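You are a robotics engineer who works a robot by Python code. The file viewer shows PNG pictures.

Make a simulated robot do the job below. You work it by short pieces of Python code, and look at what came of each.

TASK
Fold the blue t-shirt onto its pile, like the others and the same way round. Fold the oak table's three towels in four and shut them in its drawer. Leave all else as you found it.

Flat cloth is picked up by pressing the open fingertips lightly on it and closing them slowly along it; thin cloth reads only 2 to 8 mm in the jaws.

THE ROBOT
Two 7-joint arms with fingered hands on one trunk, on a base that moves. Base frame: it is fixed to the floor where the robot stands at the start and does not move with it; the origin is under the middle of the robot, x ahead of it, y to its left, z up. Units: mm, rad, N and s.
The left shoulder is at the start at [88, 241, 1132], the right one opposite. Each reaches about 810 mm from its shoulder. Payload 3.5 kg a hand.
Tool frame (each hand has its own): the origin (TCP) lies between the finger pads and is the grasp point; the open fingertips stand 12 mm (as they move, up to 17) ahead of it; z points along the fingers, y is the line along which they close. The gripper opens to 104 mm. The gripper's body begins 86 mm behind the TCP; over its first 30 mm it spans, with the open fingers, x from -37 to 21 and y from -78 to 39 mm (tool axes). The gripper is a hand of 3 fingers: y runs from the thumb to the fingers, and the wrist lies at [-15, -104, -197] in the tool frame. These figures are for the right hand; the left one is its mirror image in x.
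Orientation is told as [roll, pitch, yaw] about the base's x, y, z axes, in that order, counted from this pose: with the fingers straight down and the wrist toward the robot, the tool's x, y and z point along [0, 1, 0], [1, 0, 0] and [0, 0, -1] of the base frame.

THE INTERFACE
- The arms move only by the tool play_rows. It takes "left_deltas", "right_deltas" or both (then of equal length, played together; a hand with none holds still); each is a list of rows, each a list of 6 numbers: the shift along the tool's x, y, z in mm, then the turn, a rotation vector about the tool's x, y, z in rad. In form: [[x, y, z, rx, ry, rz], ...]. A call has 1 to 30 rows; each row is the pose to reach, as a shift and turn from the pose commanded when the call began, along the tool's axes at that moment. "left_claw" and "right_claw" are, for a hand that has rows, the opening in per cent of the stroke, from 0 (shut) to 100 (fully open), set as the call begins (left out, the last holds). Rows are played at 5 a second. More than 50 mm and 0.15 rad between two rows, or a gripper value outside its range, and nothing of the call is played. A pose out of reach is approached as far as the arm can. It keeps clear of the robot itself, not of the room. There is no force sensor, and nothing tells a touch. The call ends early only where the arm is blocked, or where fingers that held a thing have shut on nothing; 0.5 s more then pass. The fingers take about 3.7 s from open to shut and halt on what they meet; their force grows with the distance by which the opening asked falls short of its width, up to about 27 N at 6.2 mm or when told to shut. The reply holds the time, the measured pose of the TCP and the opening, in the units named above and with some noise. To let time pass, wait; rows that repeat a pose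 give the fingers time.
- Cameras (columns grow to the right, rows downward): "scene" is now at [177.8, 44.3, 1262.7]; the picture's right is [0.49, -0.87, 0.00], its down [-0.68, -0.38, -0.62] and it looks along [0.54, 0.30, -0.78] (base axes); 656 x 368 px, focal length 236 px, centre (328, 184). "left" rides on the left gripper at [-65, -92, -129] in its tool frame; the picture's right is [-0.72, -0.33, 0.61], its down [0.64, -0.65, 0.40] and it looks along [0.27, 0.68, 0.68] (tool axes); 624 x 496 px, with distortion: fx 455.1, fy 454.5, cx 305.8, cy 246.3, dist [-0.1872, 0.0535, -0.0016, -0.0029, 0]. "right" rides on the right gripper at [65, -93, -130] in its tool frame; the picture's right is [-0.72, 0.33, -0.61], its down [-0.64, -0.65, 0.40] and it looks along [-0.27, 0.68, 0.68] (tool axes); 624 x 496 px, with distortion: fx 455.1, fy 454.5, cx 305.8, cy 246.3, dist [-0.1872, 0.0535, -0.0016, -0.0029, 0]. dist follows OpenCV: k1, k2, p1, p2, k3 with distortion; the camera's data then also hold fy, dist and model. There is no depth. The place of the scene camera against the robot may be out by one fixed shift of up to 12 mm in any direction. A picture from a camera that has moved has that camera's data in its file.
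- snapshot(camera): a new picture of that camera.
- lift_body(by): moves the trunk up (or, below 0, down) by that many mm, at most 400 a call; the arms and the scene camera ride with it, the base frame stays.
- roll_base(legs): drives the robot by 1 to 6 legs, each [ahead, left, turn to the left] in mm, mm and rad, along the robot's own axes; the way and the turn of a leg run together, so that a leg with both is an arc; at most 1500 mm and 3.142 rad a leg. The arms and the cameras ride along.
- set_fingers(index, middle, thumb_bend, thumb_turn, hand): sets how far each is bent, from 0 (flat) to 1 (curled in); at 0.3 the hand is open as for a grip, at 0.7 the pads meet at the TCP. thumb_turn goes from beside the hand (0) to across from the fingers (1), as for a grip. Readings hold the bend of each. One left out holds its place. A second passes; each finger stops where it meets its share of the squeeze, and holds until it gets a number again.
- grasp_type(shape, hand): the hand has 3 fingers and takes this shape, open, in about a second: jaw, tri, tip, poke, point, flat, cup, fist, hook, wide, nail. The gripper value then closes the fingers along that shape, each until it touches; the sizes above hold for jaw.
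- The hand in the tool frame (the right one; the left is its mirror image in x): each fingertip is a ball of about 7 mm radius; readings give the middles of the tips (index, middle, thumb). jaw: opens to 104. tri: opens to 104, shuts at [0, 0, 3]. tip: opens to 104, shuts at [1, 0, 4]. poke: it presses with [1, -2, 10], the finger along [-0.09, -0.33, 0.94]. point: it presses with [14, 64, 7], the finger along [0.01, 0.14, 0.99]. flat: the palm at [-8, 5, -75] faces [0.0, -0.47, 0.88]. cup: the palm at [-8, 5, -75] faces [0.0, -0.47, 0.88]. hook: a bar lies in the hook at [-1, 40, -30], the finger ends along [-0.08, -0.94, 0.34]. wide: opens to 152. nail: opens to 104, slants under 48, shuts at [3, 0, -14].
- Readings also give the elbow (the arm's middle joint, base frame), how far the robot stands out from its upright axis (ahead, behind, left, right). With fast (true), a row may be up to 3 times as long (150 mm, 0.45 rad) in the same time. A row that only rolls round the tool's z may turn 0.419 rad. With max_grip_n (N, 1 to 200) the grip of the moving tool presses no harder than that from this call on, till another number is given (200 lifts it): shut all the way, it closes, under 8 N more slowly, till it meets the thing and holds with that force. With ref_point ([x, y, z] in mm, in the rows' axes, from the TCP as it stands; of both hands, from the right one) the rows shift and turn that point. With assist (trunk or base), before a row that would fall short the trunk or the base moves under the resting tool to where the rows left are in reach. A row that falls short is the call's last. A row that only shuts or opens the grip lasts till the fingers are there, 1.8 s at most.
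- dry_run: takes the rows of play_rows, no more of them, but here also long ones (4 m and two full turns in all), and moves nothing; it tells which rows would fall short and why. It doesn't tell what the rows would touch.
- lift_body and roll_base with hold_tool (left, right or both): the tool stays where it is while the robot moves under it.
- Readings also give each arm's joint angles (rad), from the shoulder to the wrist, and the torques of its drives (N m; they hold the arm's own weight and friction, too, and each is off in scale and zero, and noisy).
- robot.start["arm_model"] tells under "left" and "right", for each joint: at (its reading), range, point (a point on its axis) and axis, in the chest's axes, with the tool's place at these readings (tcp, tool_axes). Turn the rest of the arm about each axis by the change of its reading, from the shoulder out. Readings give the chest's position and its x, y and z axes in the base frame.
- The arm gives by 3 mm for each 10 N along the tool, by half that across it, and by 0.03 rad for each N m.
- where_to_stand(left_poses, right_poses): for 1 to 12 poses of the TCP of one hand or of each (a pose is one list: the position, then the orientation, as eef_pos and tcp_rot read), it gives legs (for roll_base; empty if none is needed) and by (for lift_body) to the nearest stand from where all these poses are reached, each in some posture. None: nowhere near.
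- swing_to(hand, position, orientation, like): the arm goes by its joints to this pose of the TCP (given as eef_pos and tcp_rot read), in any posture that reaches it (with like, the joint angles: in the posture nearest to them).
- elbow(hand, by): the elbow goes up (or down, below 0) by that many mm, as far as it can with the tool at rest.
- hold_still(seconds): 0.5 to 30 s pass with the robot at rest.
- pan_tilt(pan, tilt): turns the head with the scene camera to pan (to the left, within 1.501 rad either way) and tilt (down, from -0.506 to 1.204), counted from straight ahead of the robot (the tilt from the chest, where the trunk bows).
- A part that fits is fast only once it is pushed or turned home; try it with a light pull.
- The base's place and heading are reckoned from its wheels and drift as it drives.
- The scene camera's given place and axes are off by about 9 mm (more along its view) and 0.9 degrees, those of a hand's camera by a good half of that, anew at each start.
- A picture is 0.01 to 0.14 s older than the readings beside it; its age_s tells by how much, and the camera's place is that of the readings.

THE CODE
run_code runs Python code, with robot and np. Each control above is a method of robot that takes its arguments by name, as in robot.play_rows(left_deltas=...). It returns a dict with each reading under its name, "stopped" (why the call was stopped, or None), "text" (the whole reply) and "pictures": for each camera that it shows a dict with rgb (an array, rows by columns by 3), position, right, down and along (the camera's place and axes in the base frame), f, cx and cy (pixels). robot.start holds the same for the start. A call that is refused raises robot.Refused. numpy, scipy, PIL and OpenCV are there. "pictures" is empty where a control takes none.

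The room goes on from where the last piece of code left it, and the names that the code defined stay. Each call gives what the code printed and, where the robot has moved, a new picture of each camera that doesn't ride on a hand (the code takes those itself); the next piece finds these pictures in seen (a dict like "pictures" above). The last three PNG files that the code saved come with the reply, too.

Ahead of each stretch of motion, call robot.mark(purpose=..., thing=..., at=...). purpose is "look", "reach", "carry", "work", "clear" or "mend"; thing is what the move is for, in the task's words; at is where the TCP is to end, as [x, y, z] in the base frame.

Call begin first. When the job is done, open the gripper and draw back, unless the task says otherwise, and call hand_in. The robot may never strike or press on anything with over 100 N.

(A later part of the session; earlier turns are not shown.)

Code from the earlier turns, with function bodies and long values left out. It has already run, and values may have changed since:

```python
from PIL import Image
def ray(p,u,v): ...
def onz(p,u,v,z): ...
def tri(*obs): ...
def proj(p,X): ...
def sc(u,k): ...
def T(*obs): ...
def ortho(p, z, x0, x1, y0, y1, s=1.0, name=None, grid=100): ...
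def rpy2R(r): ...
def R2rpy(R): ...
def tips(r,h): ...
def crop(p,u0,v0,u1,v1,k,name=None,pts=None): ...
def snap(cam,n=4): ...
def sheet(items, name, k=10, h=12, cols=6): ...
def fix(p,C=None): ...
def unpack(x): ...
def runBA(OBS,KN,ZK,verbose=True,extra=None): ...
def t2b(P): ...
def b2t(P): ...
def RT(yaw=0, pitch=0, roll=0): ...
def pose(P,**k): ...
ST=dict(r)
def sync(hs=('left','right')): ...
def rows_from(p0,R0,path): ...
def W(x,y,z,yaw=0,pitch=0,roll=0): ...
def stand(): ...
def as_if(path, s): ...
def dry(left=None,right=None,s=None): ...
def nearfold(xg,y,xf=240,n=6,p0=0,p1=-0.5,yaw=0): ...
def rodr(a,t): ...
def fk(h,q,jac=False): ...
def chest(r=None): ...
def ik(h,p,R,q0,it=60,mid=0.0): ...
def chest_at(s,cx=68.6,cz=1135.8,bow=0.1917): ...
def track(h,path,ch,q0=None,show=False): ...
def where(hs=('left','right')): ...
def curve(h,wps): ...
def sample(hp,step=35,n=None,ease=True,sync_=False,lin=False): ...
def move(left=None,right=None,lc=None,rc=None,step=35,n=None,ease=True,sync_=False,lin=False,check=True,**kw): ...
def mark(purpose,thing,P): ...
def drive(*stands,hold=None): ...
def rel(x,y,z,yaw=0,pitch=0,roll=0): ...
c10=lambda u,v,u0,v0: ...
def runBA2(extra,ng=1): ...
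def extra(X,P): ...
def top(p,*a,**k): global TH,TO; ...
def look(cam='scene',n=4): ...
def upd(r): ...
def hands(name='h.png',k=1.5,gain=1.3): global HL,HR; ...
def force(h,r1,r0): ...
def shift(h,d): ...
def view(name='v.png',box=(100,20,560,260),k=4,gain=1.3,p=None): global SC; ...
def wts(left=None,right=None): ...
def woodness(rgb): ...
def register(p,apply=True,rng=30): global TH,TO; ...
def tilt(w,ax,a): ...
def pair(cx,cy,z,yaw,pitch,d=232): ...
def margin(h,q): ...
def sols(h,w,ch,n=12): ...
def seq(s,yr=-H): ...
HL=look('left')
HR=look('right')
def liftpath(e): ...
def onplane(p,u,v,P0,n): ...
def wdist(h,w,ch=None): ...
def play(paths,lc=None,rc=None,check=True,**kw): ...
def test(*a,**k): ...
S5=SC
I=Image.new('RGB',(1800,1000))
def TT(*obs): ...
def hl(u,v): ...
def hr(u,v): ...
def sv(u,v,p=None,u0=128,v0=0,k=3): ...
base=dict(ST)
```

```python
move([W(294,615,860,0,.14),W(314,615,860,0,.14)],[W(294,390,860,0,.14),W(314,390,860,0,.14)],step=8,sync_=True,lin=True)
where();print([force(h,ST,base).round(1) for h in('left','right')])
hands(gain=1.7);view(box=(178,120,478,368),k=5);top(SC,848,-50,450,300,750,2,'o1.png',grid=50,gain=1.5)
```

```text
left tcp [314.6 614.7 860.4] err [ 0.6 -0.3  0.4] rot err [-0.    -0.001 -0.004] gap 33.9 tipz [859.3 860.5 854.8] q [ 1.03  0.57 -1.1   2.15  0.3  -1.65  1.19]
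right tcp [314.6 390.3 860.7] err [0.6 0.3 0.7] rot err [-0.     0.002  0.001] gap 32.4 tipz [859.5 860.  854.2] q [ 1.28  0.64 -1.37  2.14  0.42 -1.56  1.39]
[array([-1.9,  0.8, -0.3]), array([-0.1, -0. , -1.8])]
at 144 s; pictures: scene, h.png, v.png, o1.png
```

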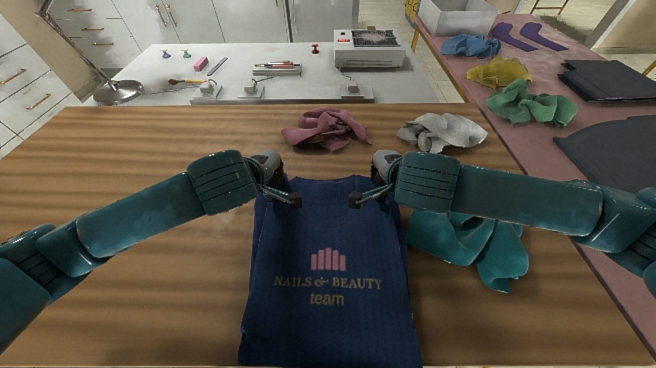

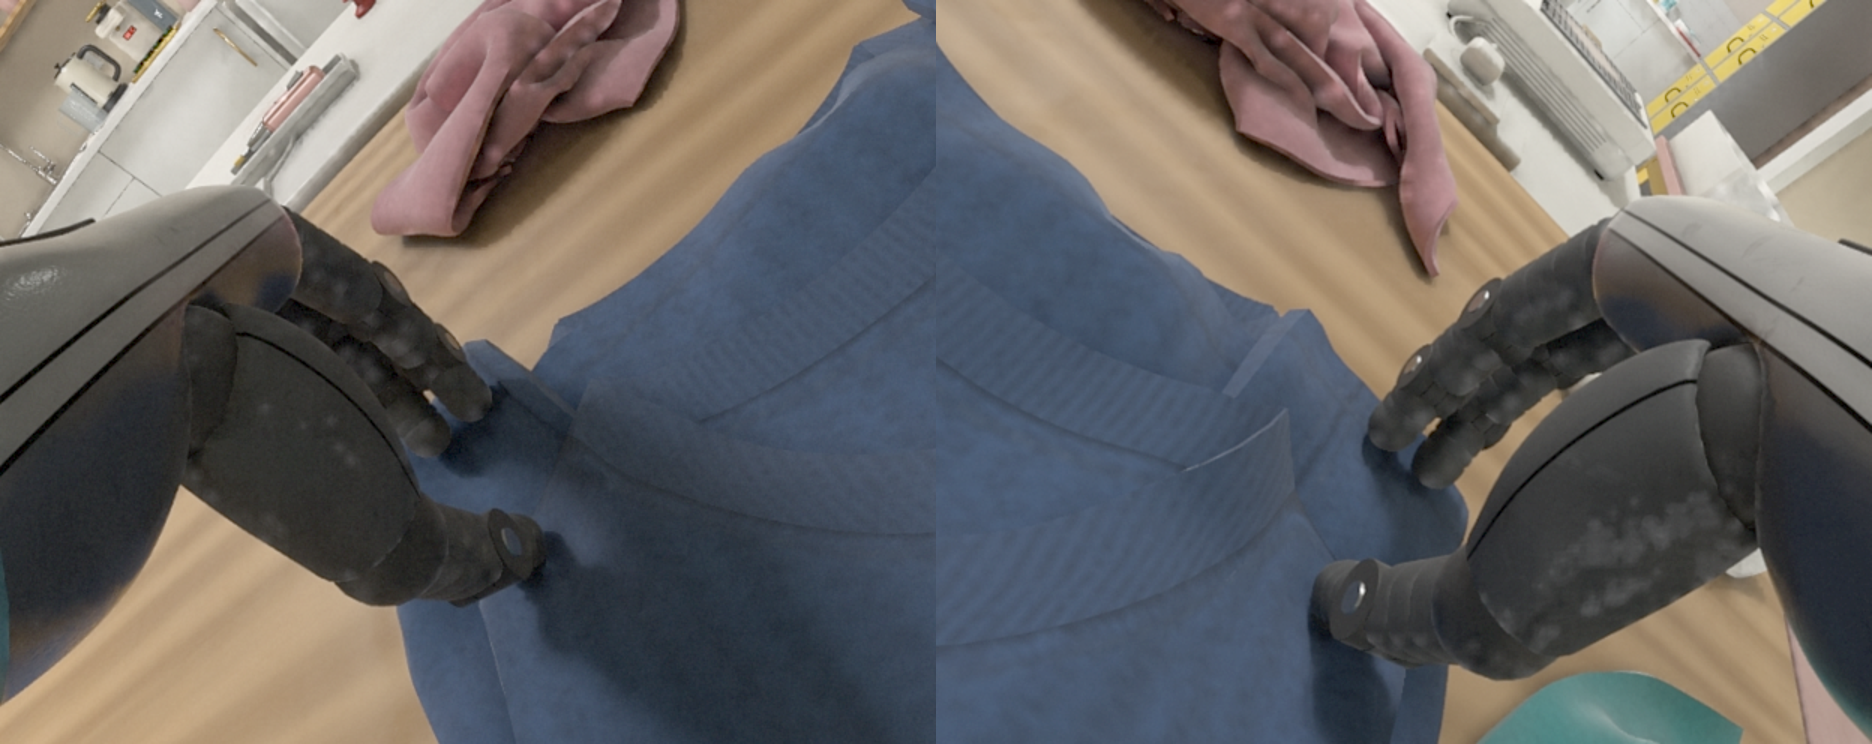

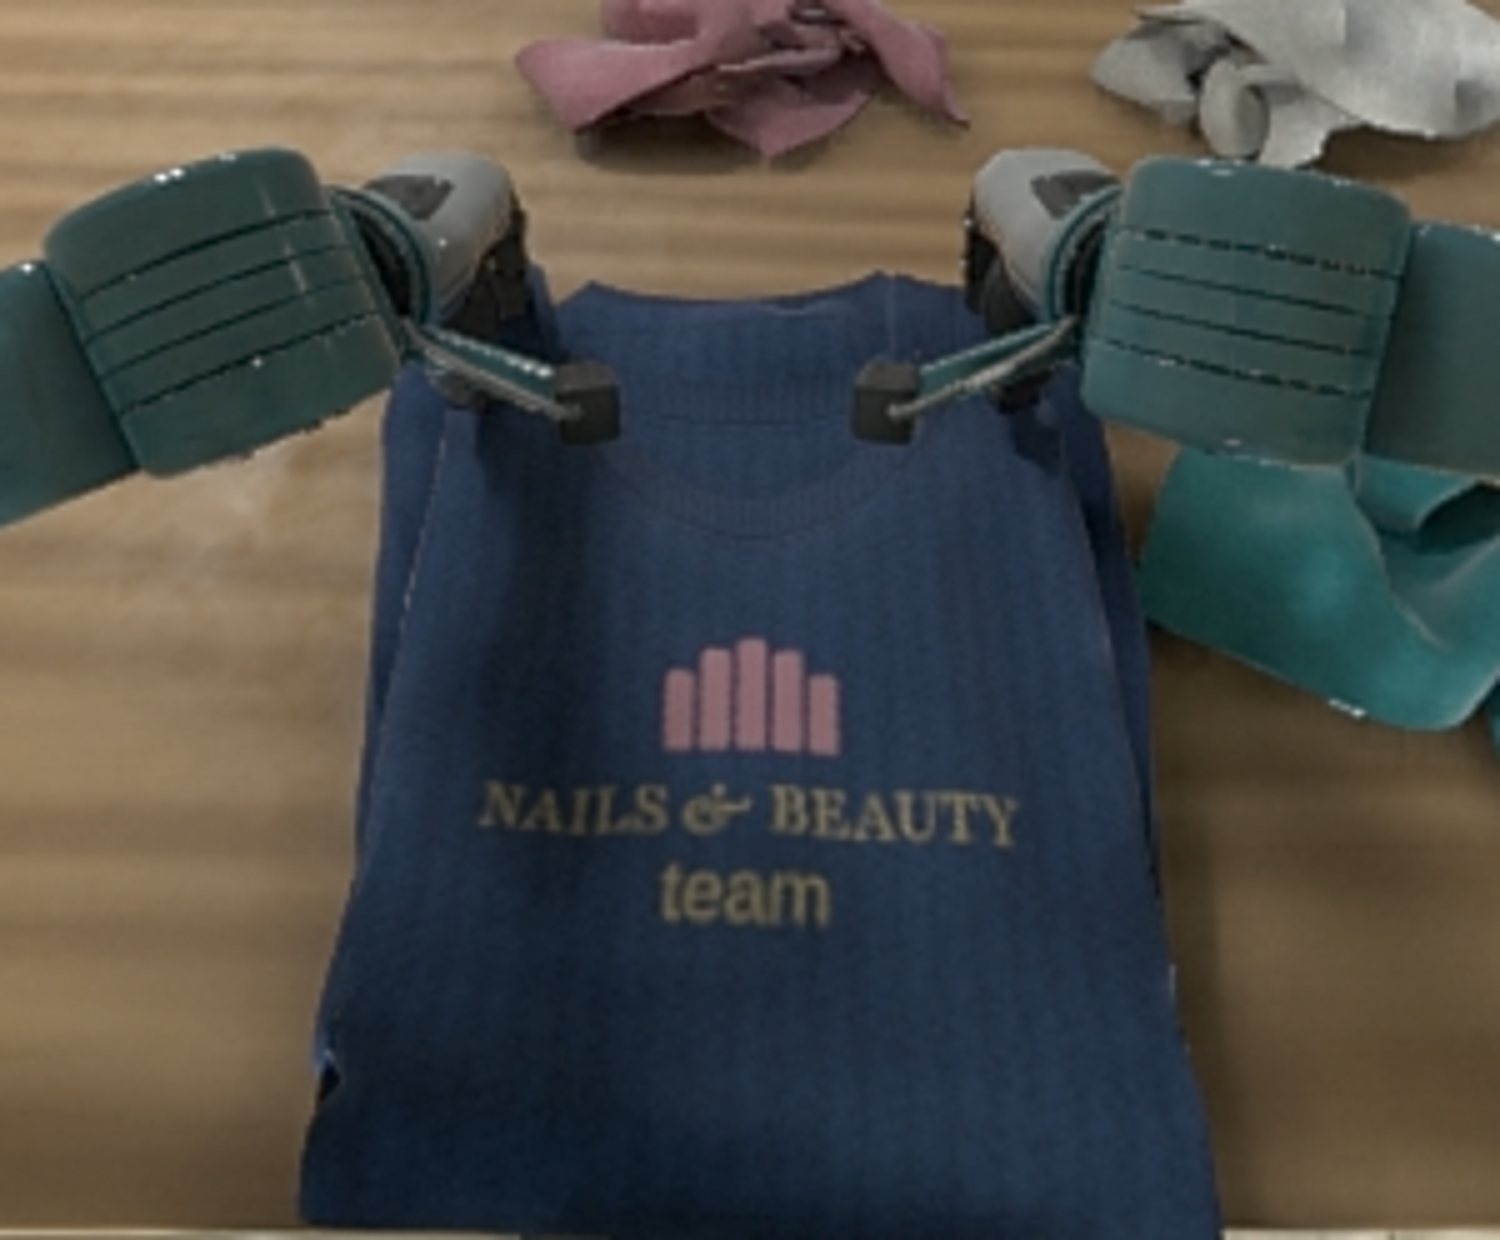

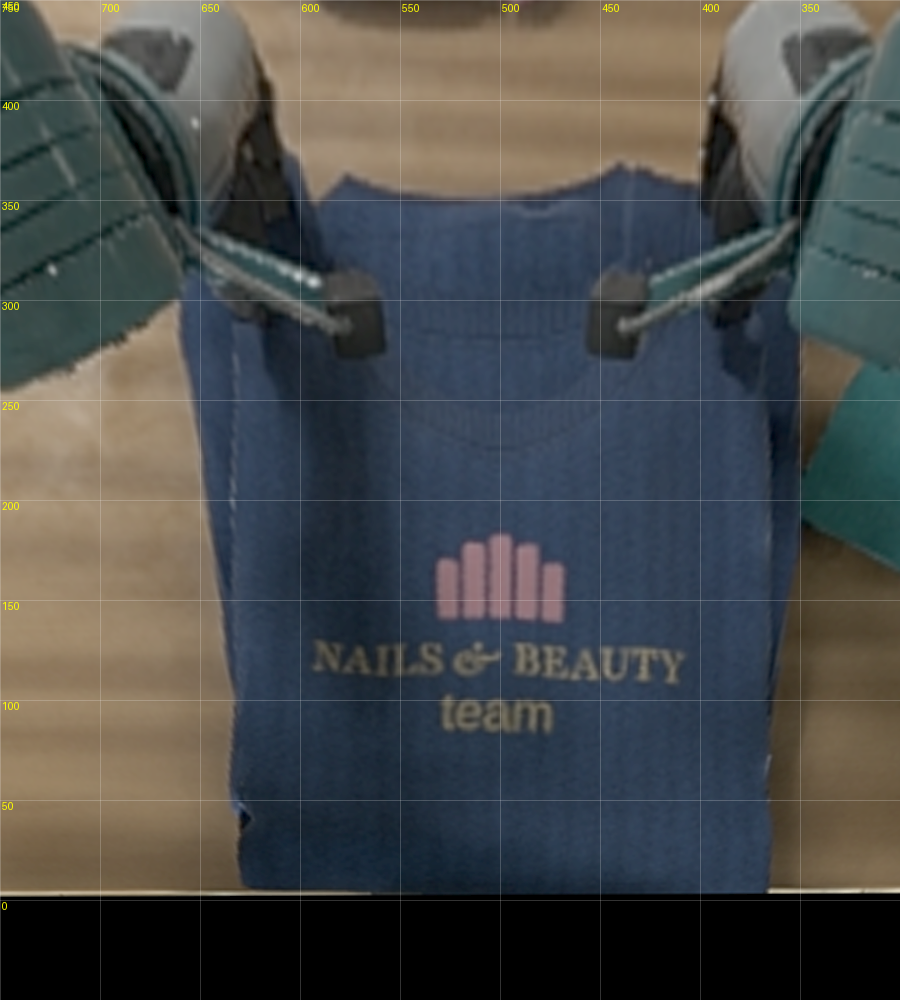

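```python
move([W(308,615,868,0,.05),W(296,615,864,0,-.06),W(296,615,854,0,-.08)],[W(308,390,868,0,.05),W(296,390,864,0,-.06),W(296,390,854,0,-.08)],step=10,sync_=True);where()
ts=np.r_[np.linspace(0,1,7)[1:],1,1]
play({'left':[W(296+8*t,615,854.5,0,-.08-.1*t) for t in ts],'right':[W(296+8*t,390,854.5,0,-.08-.1*t) for t in ts]},lc=0,rc=0,check=False);where()
move([W(312,615,875,0,-.25)],[W(312,390,875,0,-.25)],n=3);where()
hands(gain=1.7);view(box=(178,120,478,368),k=5)
```

```text
left tcp [297.3 615.2 856.4] err [1.3 0.2 2.4] rot err [-0.005 -0.002  0.002] gap 35.9 tipz [850.  851.3 855.8] q [ 1.06  0.54 -1.02  2.08  0.54 -1.74  1.13]
right tcp [297.3 390.  856.9] err [1.3 0.  2.9] rot err [-0.005  0.003  0.002] gap 33.1 tipz [851.1 851.2 855.7] q [ 1.31  0.62 -1.31  2.07  0.69 -1.6   1.32]
left tcp [304.1 614.7 855.4] err [ 0.1 -0.3  0.9] rot err [ 0.     0.003 -0.003] gap 0.0 tipz [850.5 850.2 852.1] q [ 1.1   0.49 -0.99  1.96  0.64 -1.77  1.08]
right tcp [304.1 390.5 855.4] err [0.1 0.5 0.9] rot err [0.003 0.005 0.001] gap 0.0 tipz [850.8 854.1 853.7] q [ 1.34  0.59 -1.28  1.96  0.82 -1.59  1.24]
left tcp [312.7 614.9 875. ] err [ 0.7 -0.1  0. ] rot err [-0.002 -0.002 -0.001] gap 0.0 tipz [869.6 871.8 873.7] q [ 1.16  0.46 -0.95  1.88  0.74 -1.82  1.03]
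right tcp [312.4 389.9 875.5] err [ 0.4 -0.1  0.5] rot err [0.001 0.003 0.001] gap 0.0 tipz [870.4 875.8 873.8] q [ 1.38  0.56 -1.24  1.88  0.93 -1.64  1.18]
at 151 s; pictures: scene, h.png, v.png
```

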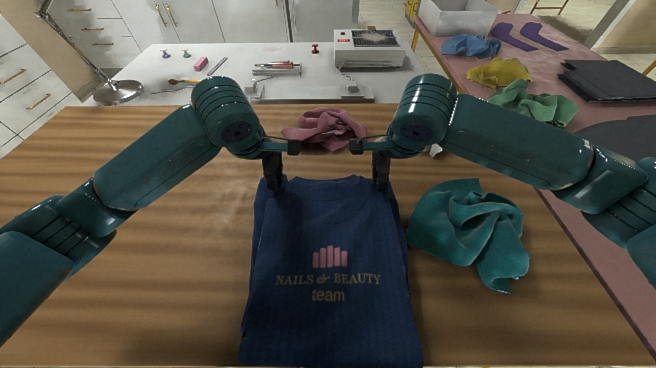

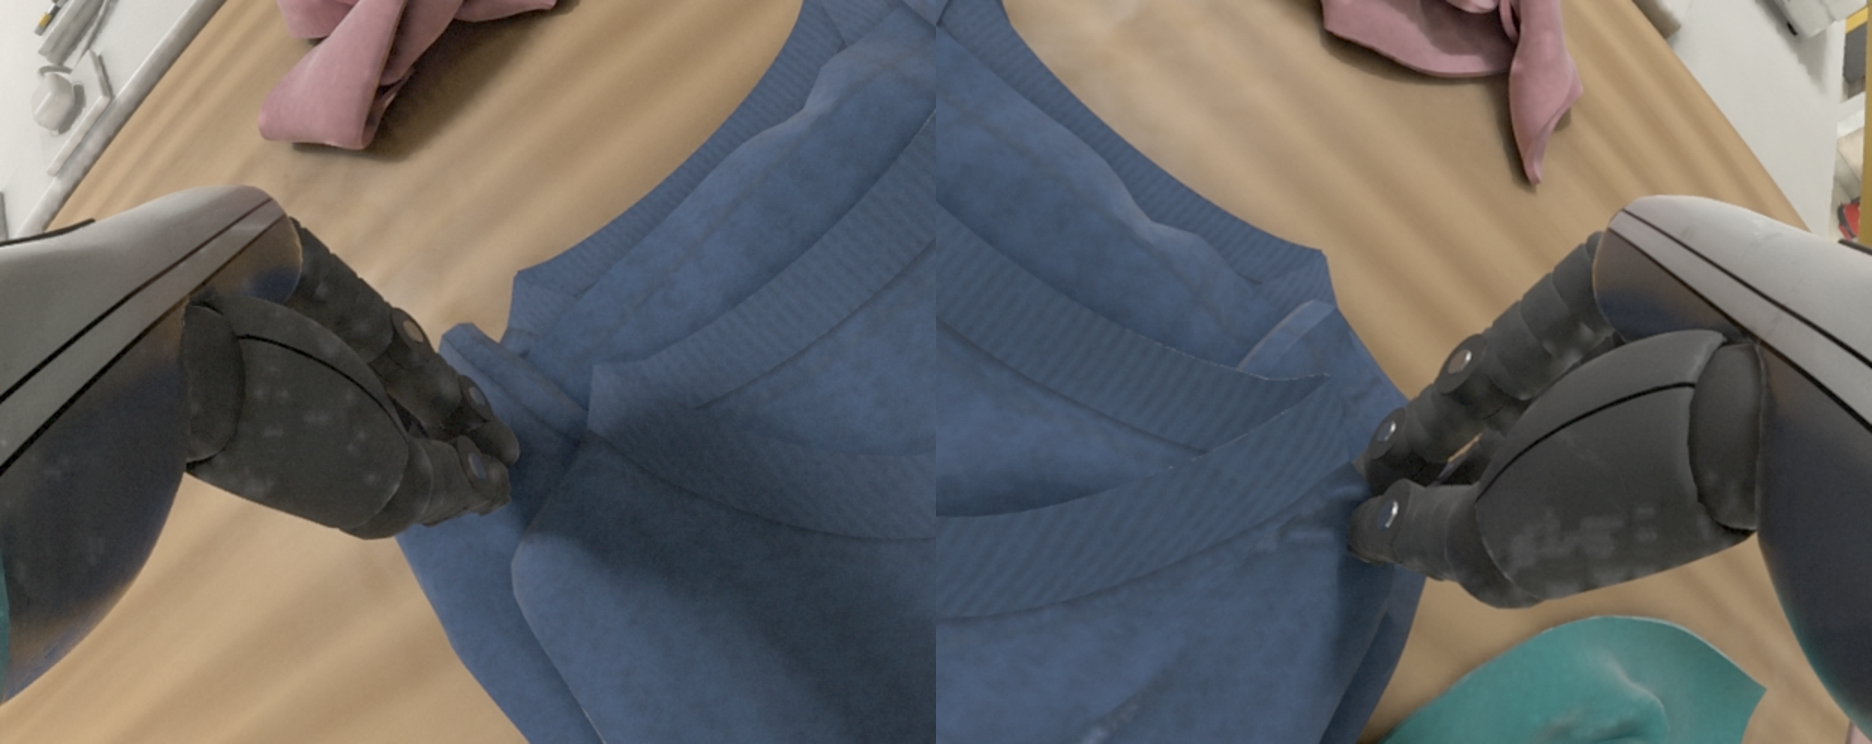

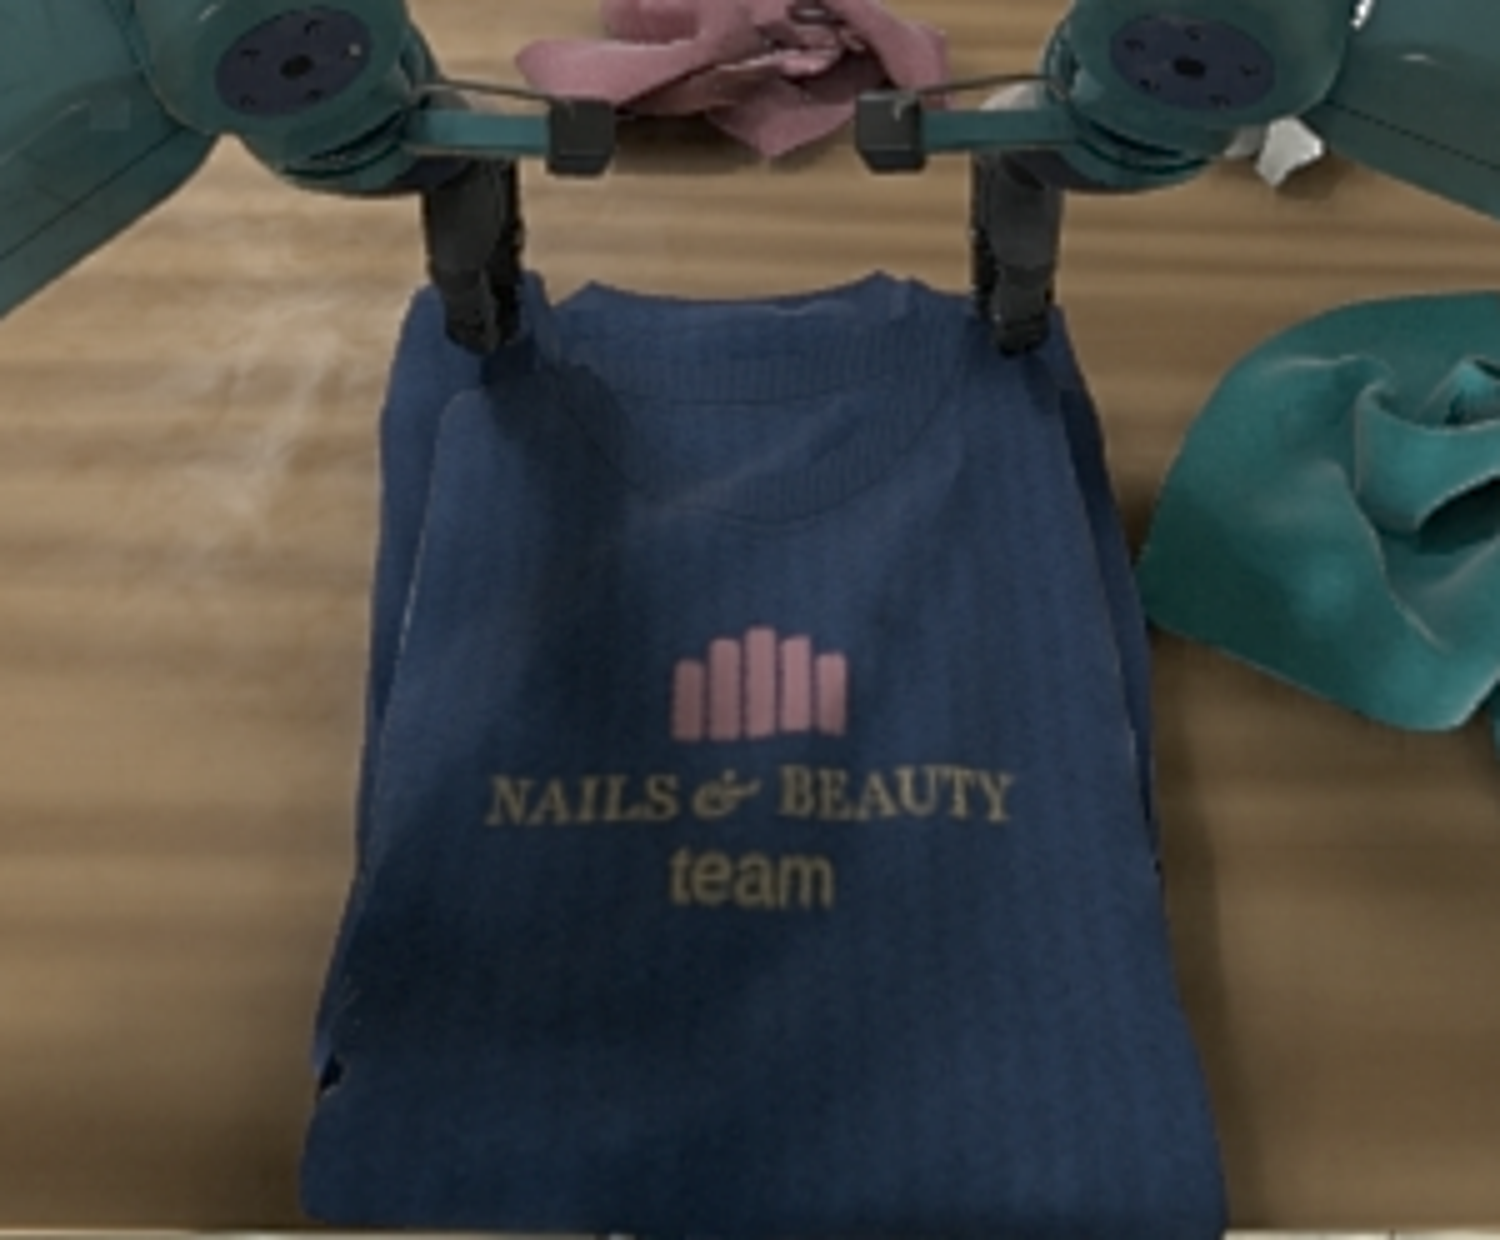

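```python
move([W(290,613,872,0,-.1),W(281,613,866,0,0),W(281,613,854.5,0,0)],None,lc=35,n=7);where(['left']);print(b2t(tips(ST,'left')))
ts=np.r_[np.linspace(0,1,7)[1:],1,1]
play({'left':[W(281,613,854.5,0,0) for t in ts]},lc=0,check=False);where(['left'])
move([W(290,613,875,0,-.2)],None,n=3);where(['left'])
hands(gain=1.7);view(box=(178,120,478,368),k=5)
```

```text
left tcp [281.5 612.6 857.2] err [ 0.5 -0.4  2.7] rot err [ 0.003  0.002 -0.005] gap 37.8 tipz [852.5 852.7 853.9] q [ 1.04  0.56 -1.07  2.18  0.45 -1.76  1.2 ]
[[306.0748 606.2905 852.5134]
 [306.6908 623.9932 852.7467]
 [255.8496 612.2477 853.8764]]
left tcp [280.9 612.7 857. ] err [-0.1 -0.3  2.5] rot err [-0.    -0.002 -0.003] gap 0.0 tipz [854.9 854.2 853.8] q [ 1.04  0.56 -1.07  2.18  0.45 -1.76  1.2 ]
left tcp [290.9 612.6 874.4] err [ 0.9 -0.4 -0.6] rot err [-0.003 -0.001 -0.004] gap 0.0 tipz [872.6 872.  874.7] q [ 1.12  0.49 -0.97  2.02  0.7  -1.84  1.11]
at 160 s; pictures: scene, h.png, v.png
```

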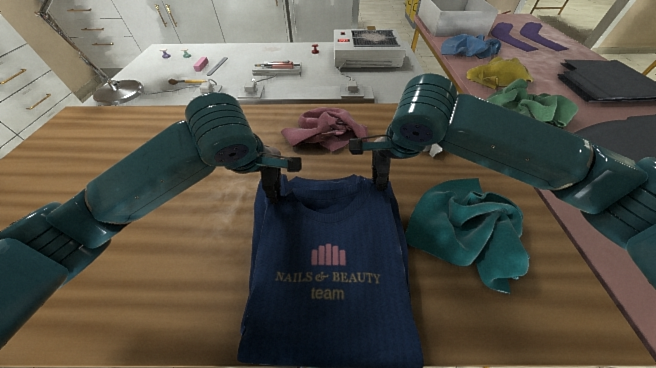

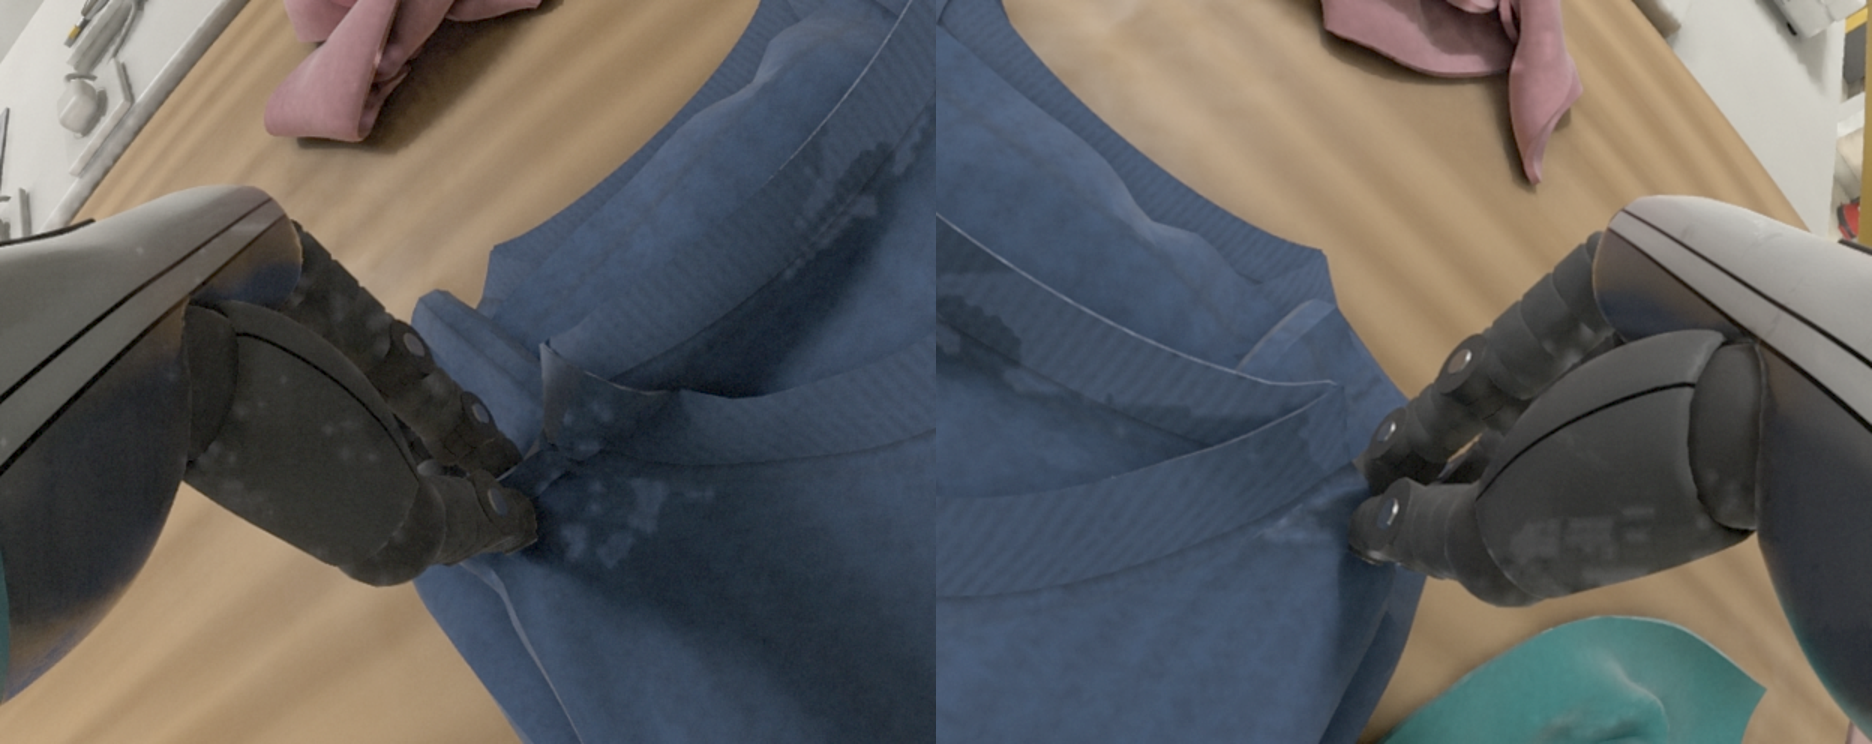

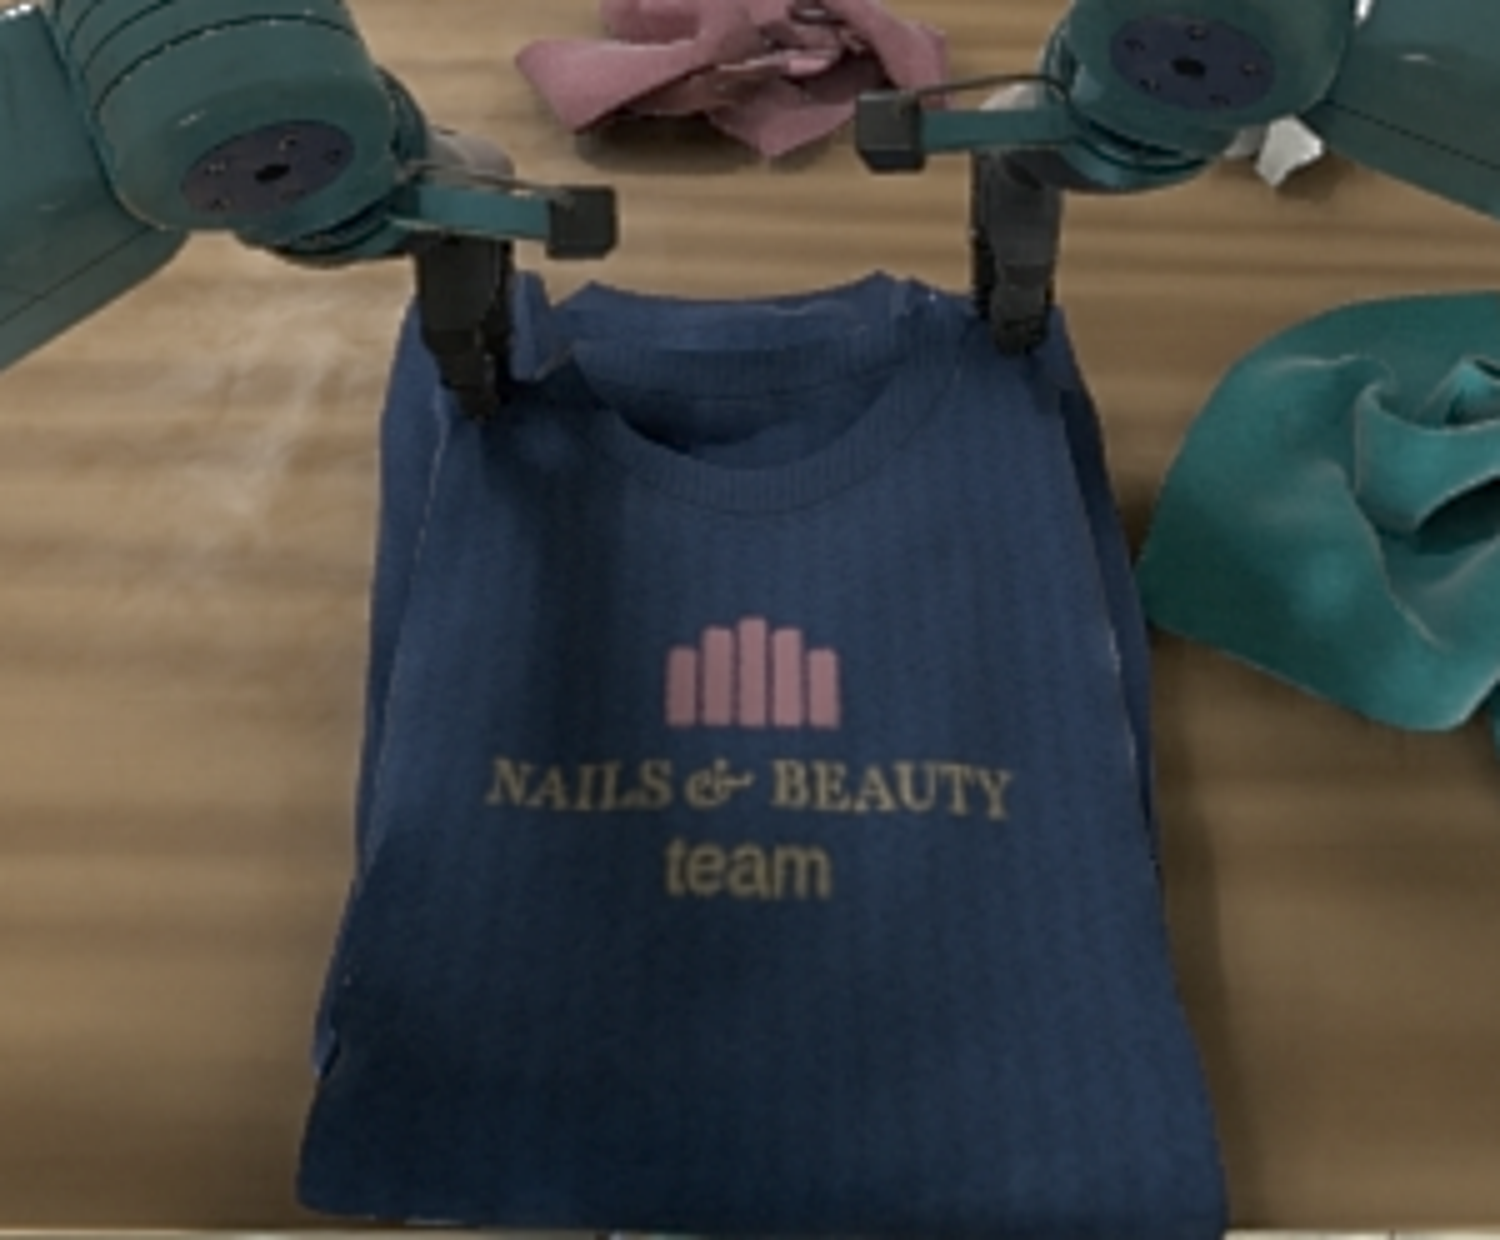

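```python
mark('mend','blue t-shirt',[325,615,866])
move([W(312,615,874,0,-.35),W(326,616,866,0,-.45)],[W(335,391,874,0,-.35),W(348,392,864,0,-.45)],step=12,sync_=True);where()
hands(gain=1.7);view(box=(178,120,478,368),k=5);top(SC,852,-50,450,300,750,2,'o1.png',grid=50,gain=1.5)
```

```text
left tcp [326.9 615.9 866. ] err [ 0.9 -0.1  0. ] rot err [-0.003  0.003 -0.001] gap 0.0 tipz [863.9 864.4 870.2] q [ 1.26  0.4  -1.    1.61  0.93 -1.8   0.94]
right tcp [348.6 391.8 864.1] err [ 0.6 -0.2  0.1] rot err [-0.005  0.004 -0.003] gap 0.0 tipz [858.7 864.8 862.3] q [ 1.44  0.43 -1.24  1.48  1.1  -1.62  0.96]
at 164 s; pictures: scene, h.png, v.png, o1.png
```

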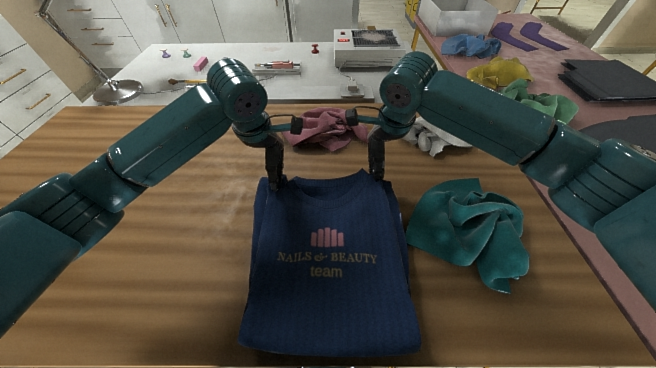

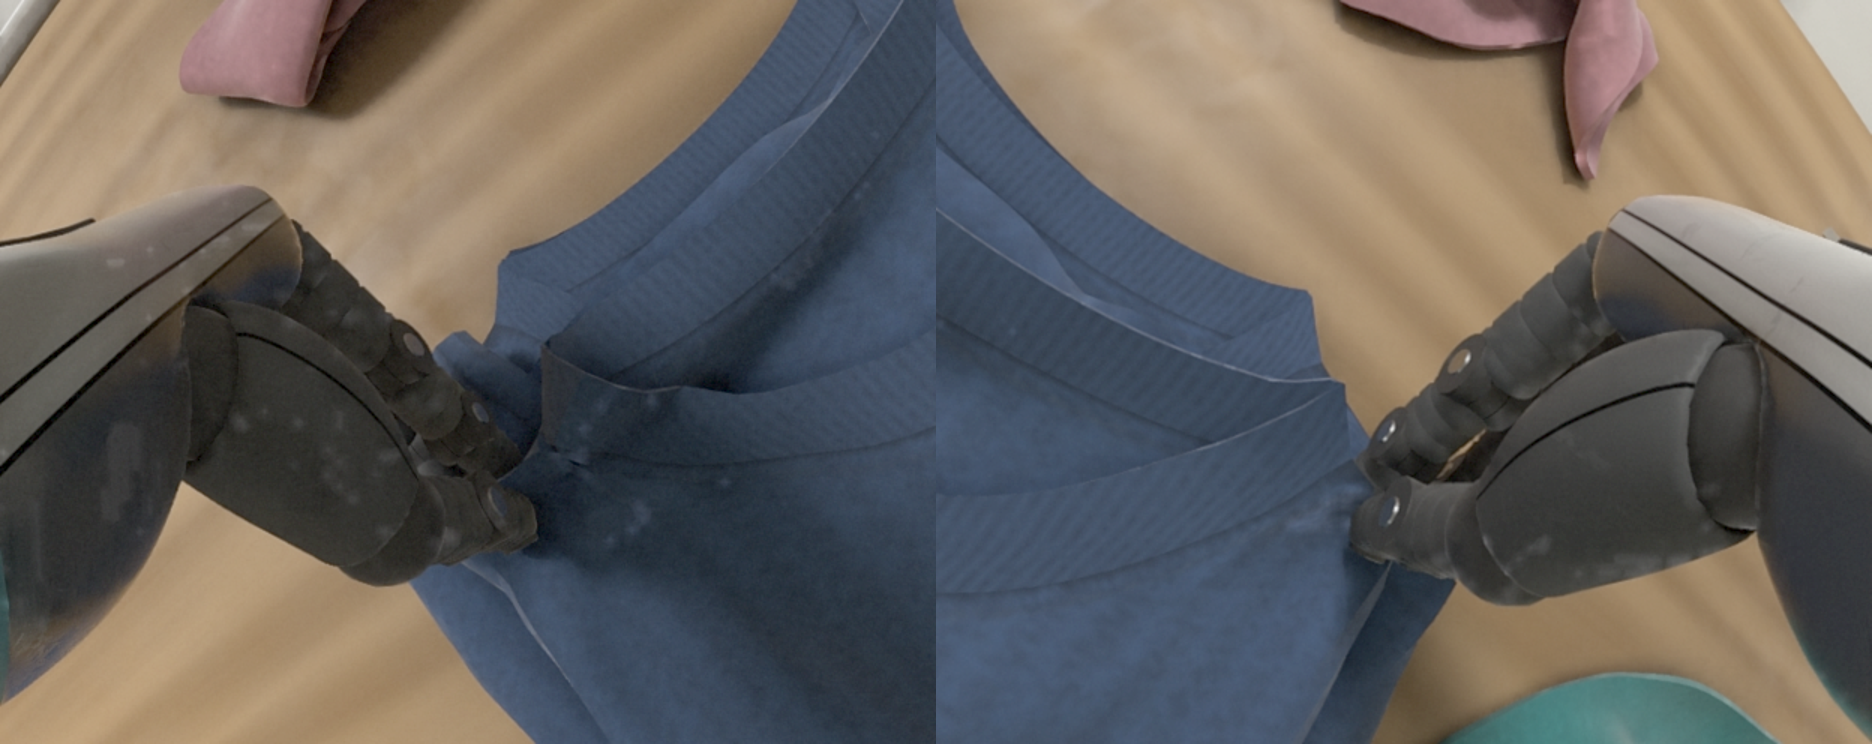

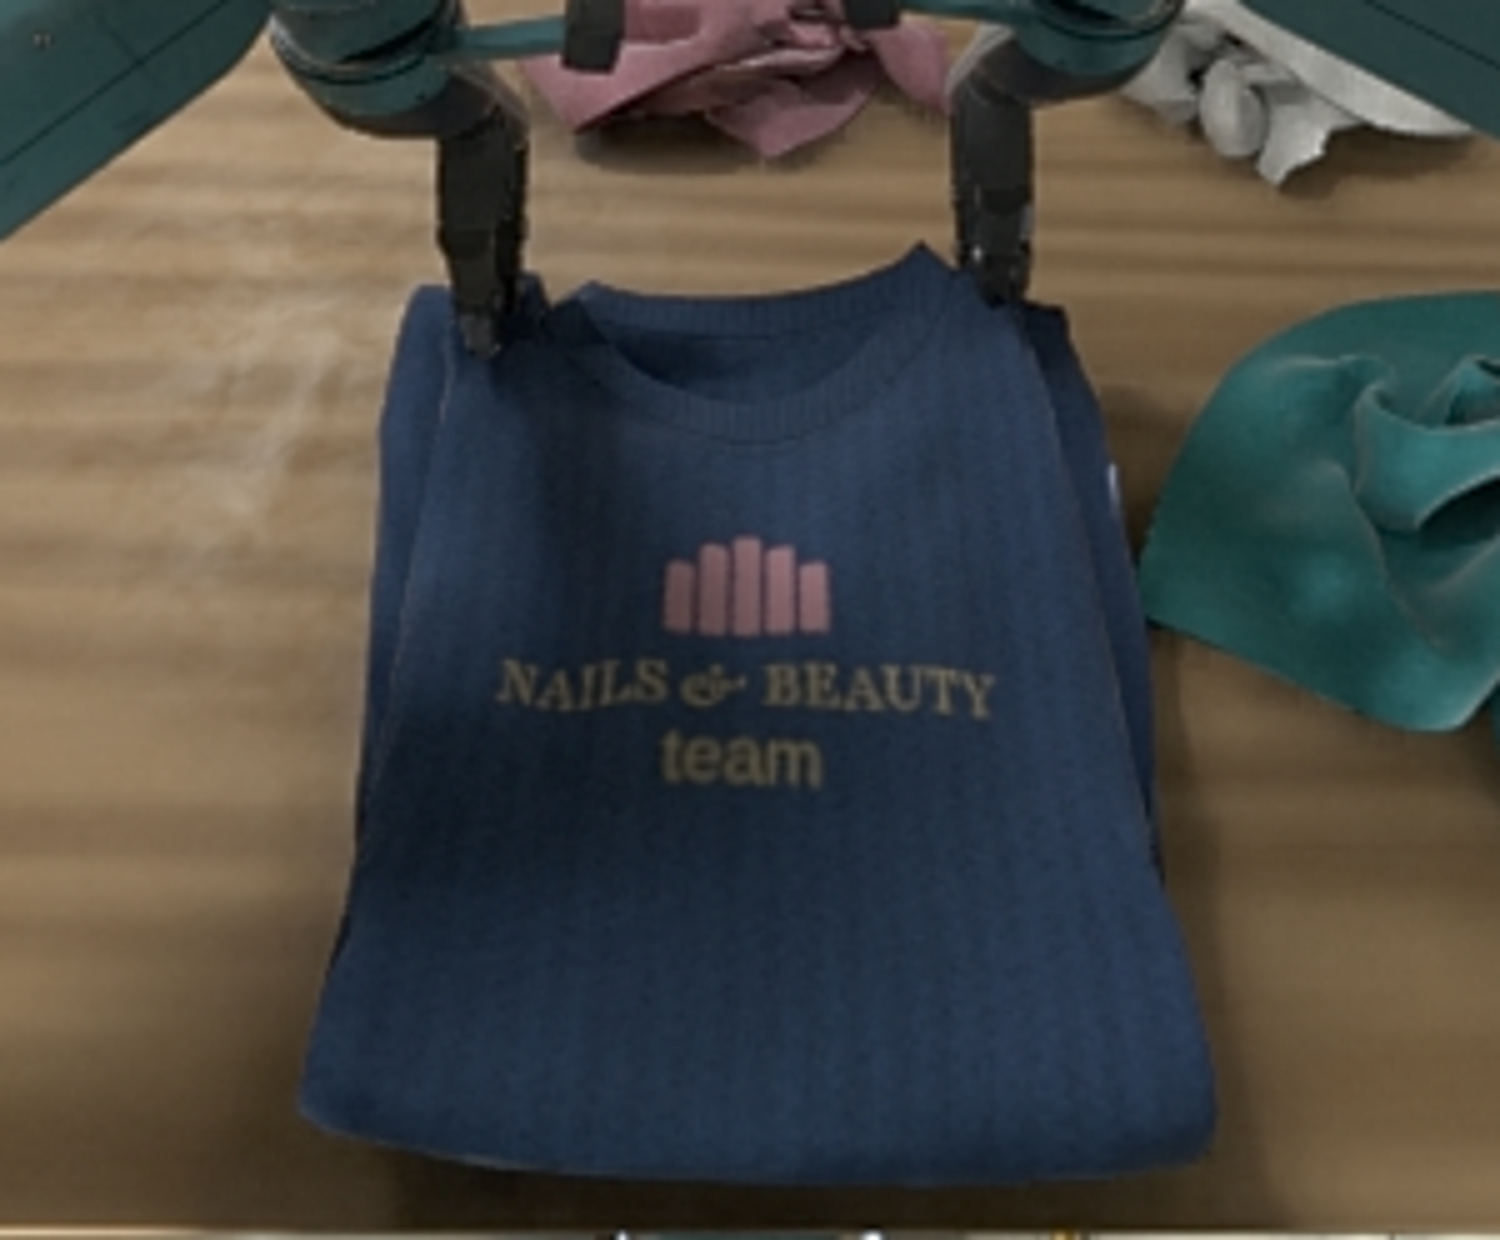

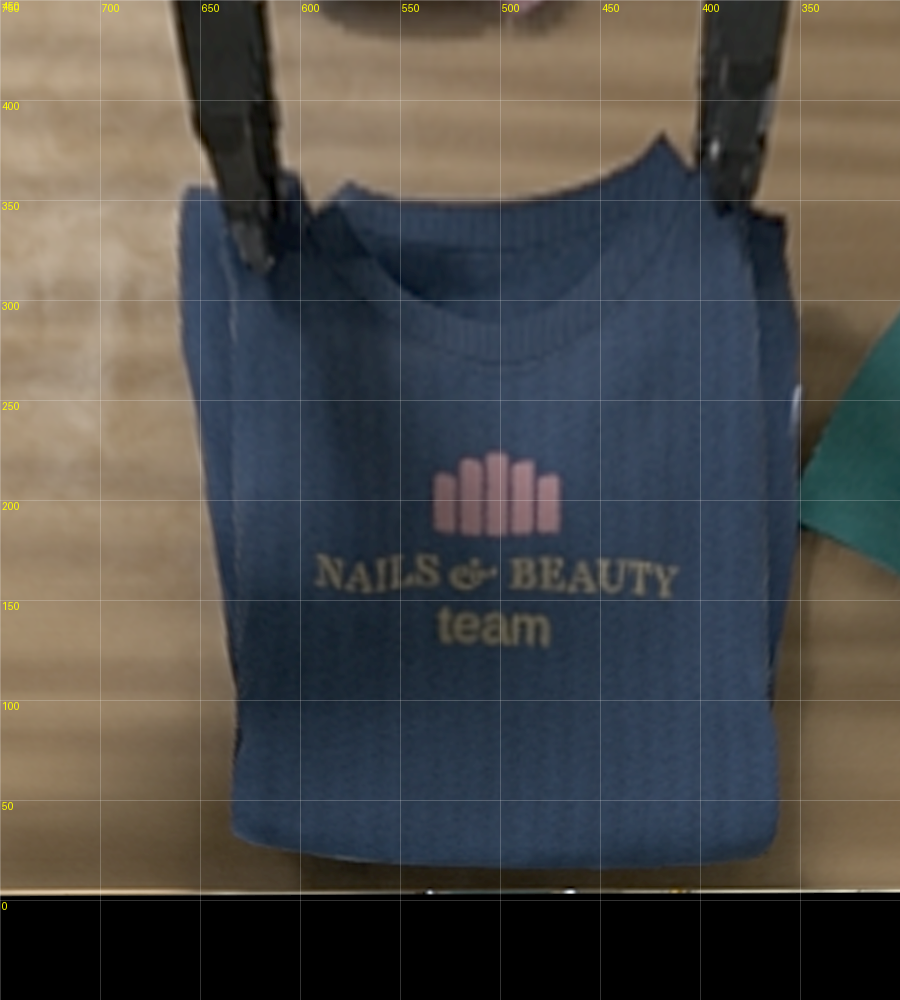

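```python
mark('mend','blue t-shirt',[305,655,843])
move([W(330,616,867,0,-.3),W(345,616,868,0,-.15),W(360,620,880,0,-.05),W(330,672,880,0,0),W(305,690,843,0,0)],[W(350,392,865,0,-.3),W(358,392,867,0,-.15),W(372,388,880,0,-.05),W(330,340,880,0,0),W(295,327,843,0,0)],lc=35,rc=35,step=18,sync_=True)
move([W(305,654,844,0,0)],[W(295,356,844,0,0)],step=12);where()
hands(gain=1.7)
mark('clear','blue t-shirt',[305,720,900])
move([W(305,680,855,0,0),W(305,740,910,0,0)],[W(295,335,860,0,0),W(300,290,920,0,0)],step=25,sync_=True)
view(box=(178,120,478,368),k=5);top(SC,848,-50,450,300,750,2,'o1.png',grid=50,gain=1.5)
```

```text
left tcp [305.7 656.1 844. ] err [0.7 2.1 0. ] rot err [ 0.002  0.003 -0.006] gap 34.7 tipz [840.  840.  841.1] q [ 1.04  0.7  -1.06  2.13  0.5  -1.6   1.14]
right tcp [295.6 354.5 843.6] err [ 0.6 -1.5 -0.4] rot err [ 0.003 -0.005  0.004] gap 36.3 tipz [840.4 840.2 840.5] q [ 1.25  0.75 -1.32  2.15  0.58 -1.52  1.32]
at 171 s; pictures: scene, h.png, v.png, o1.png
```

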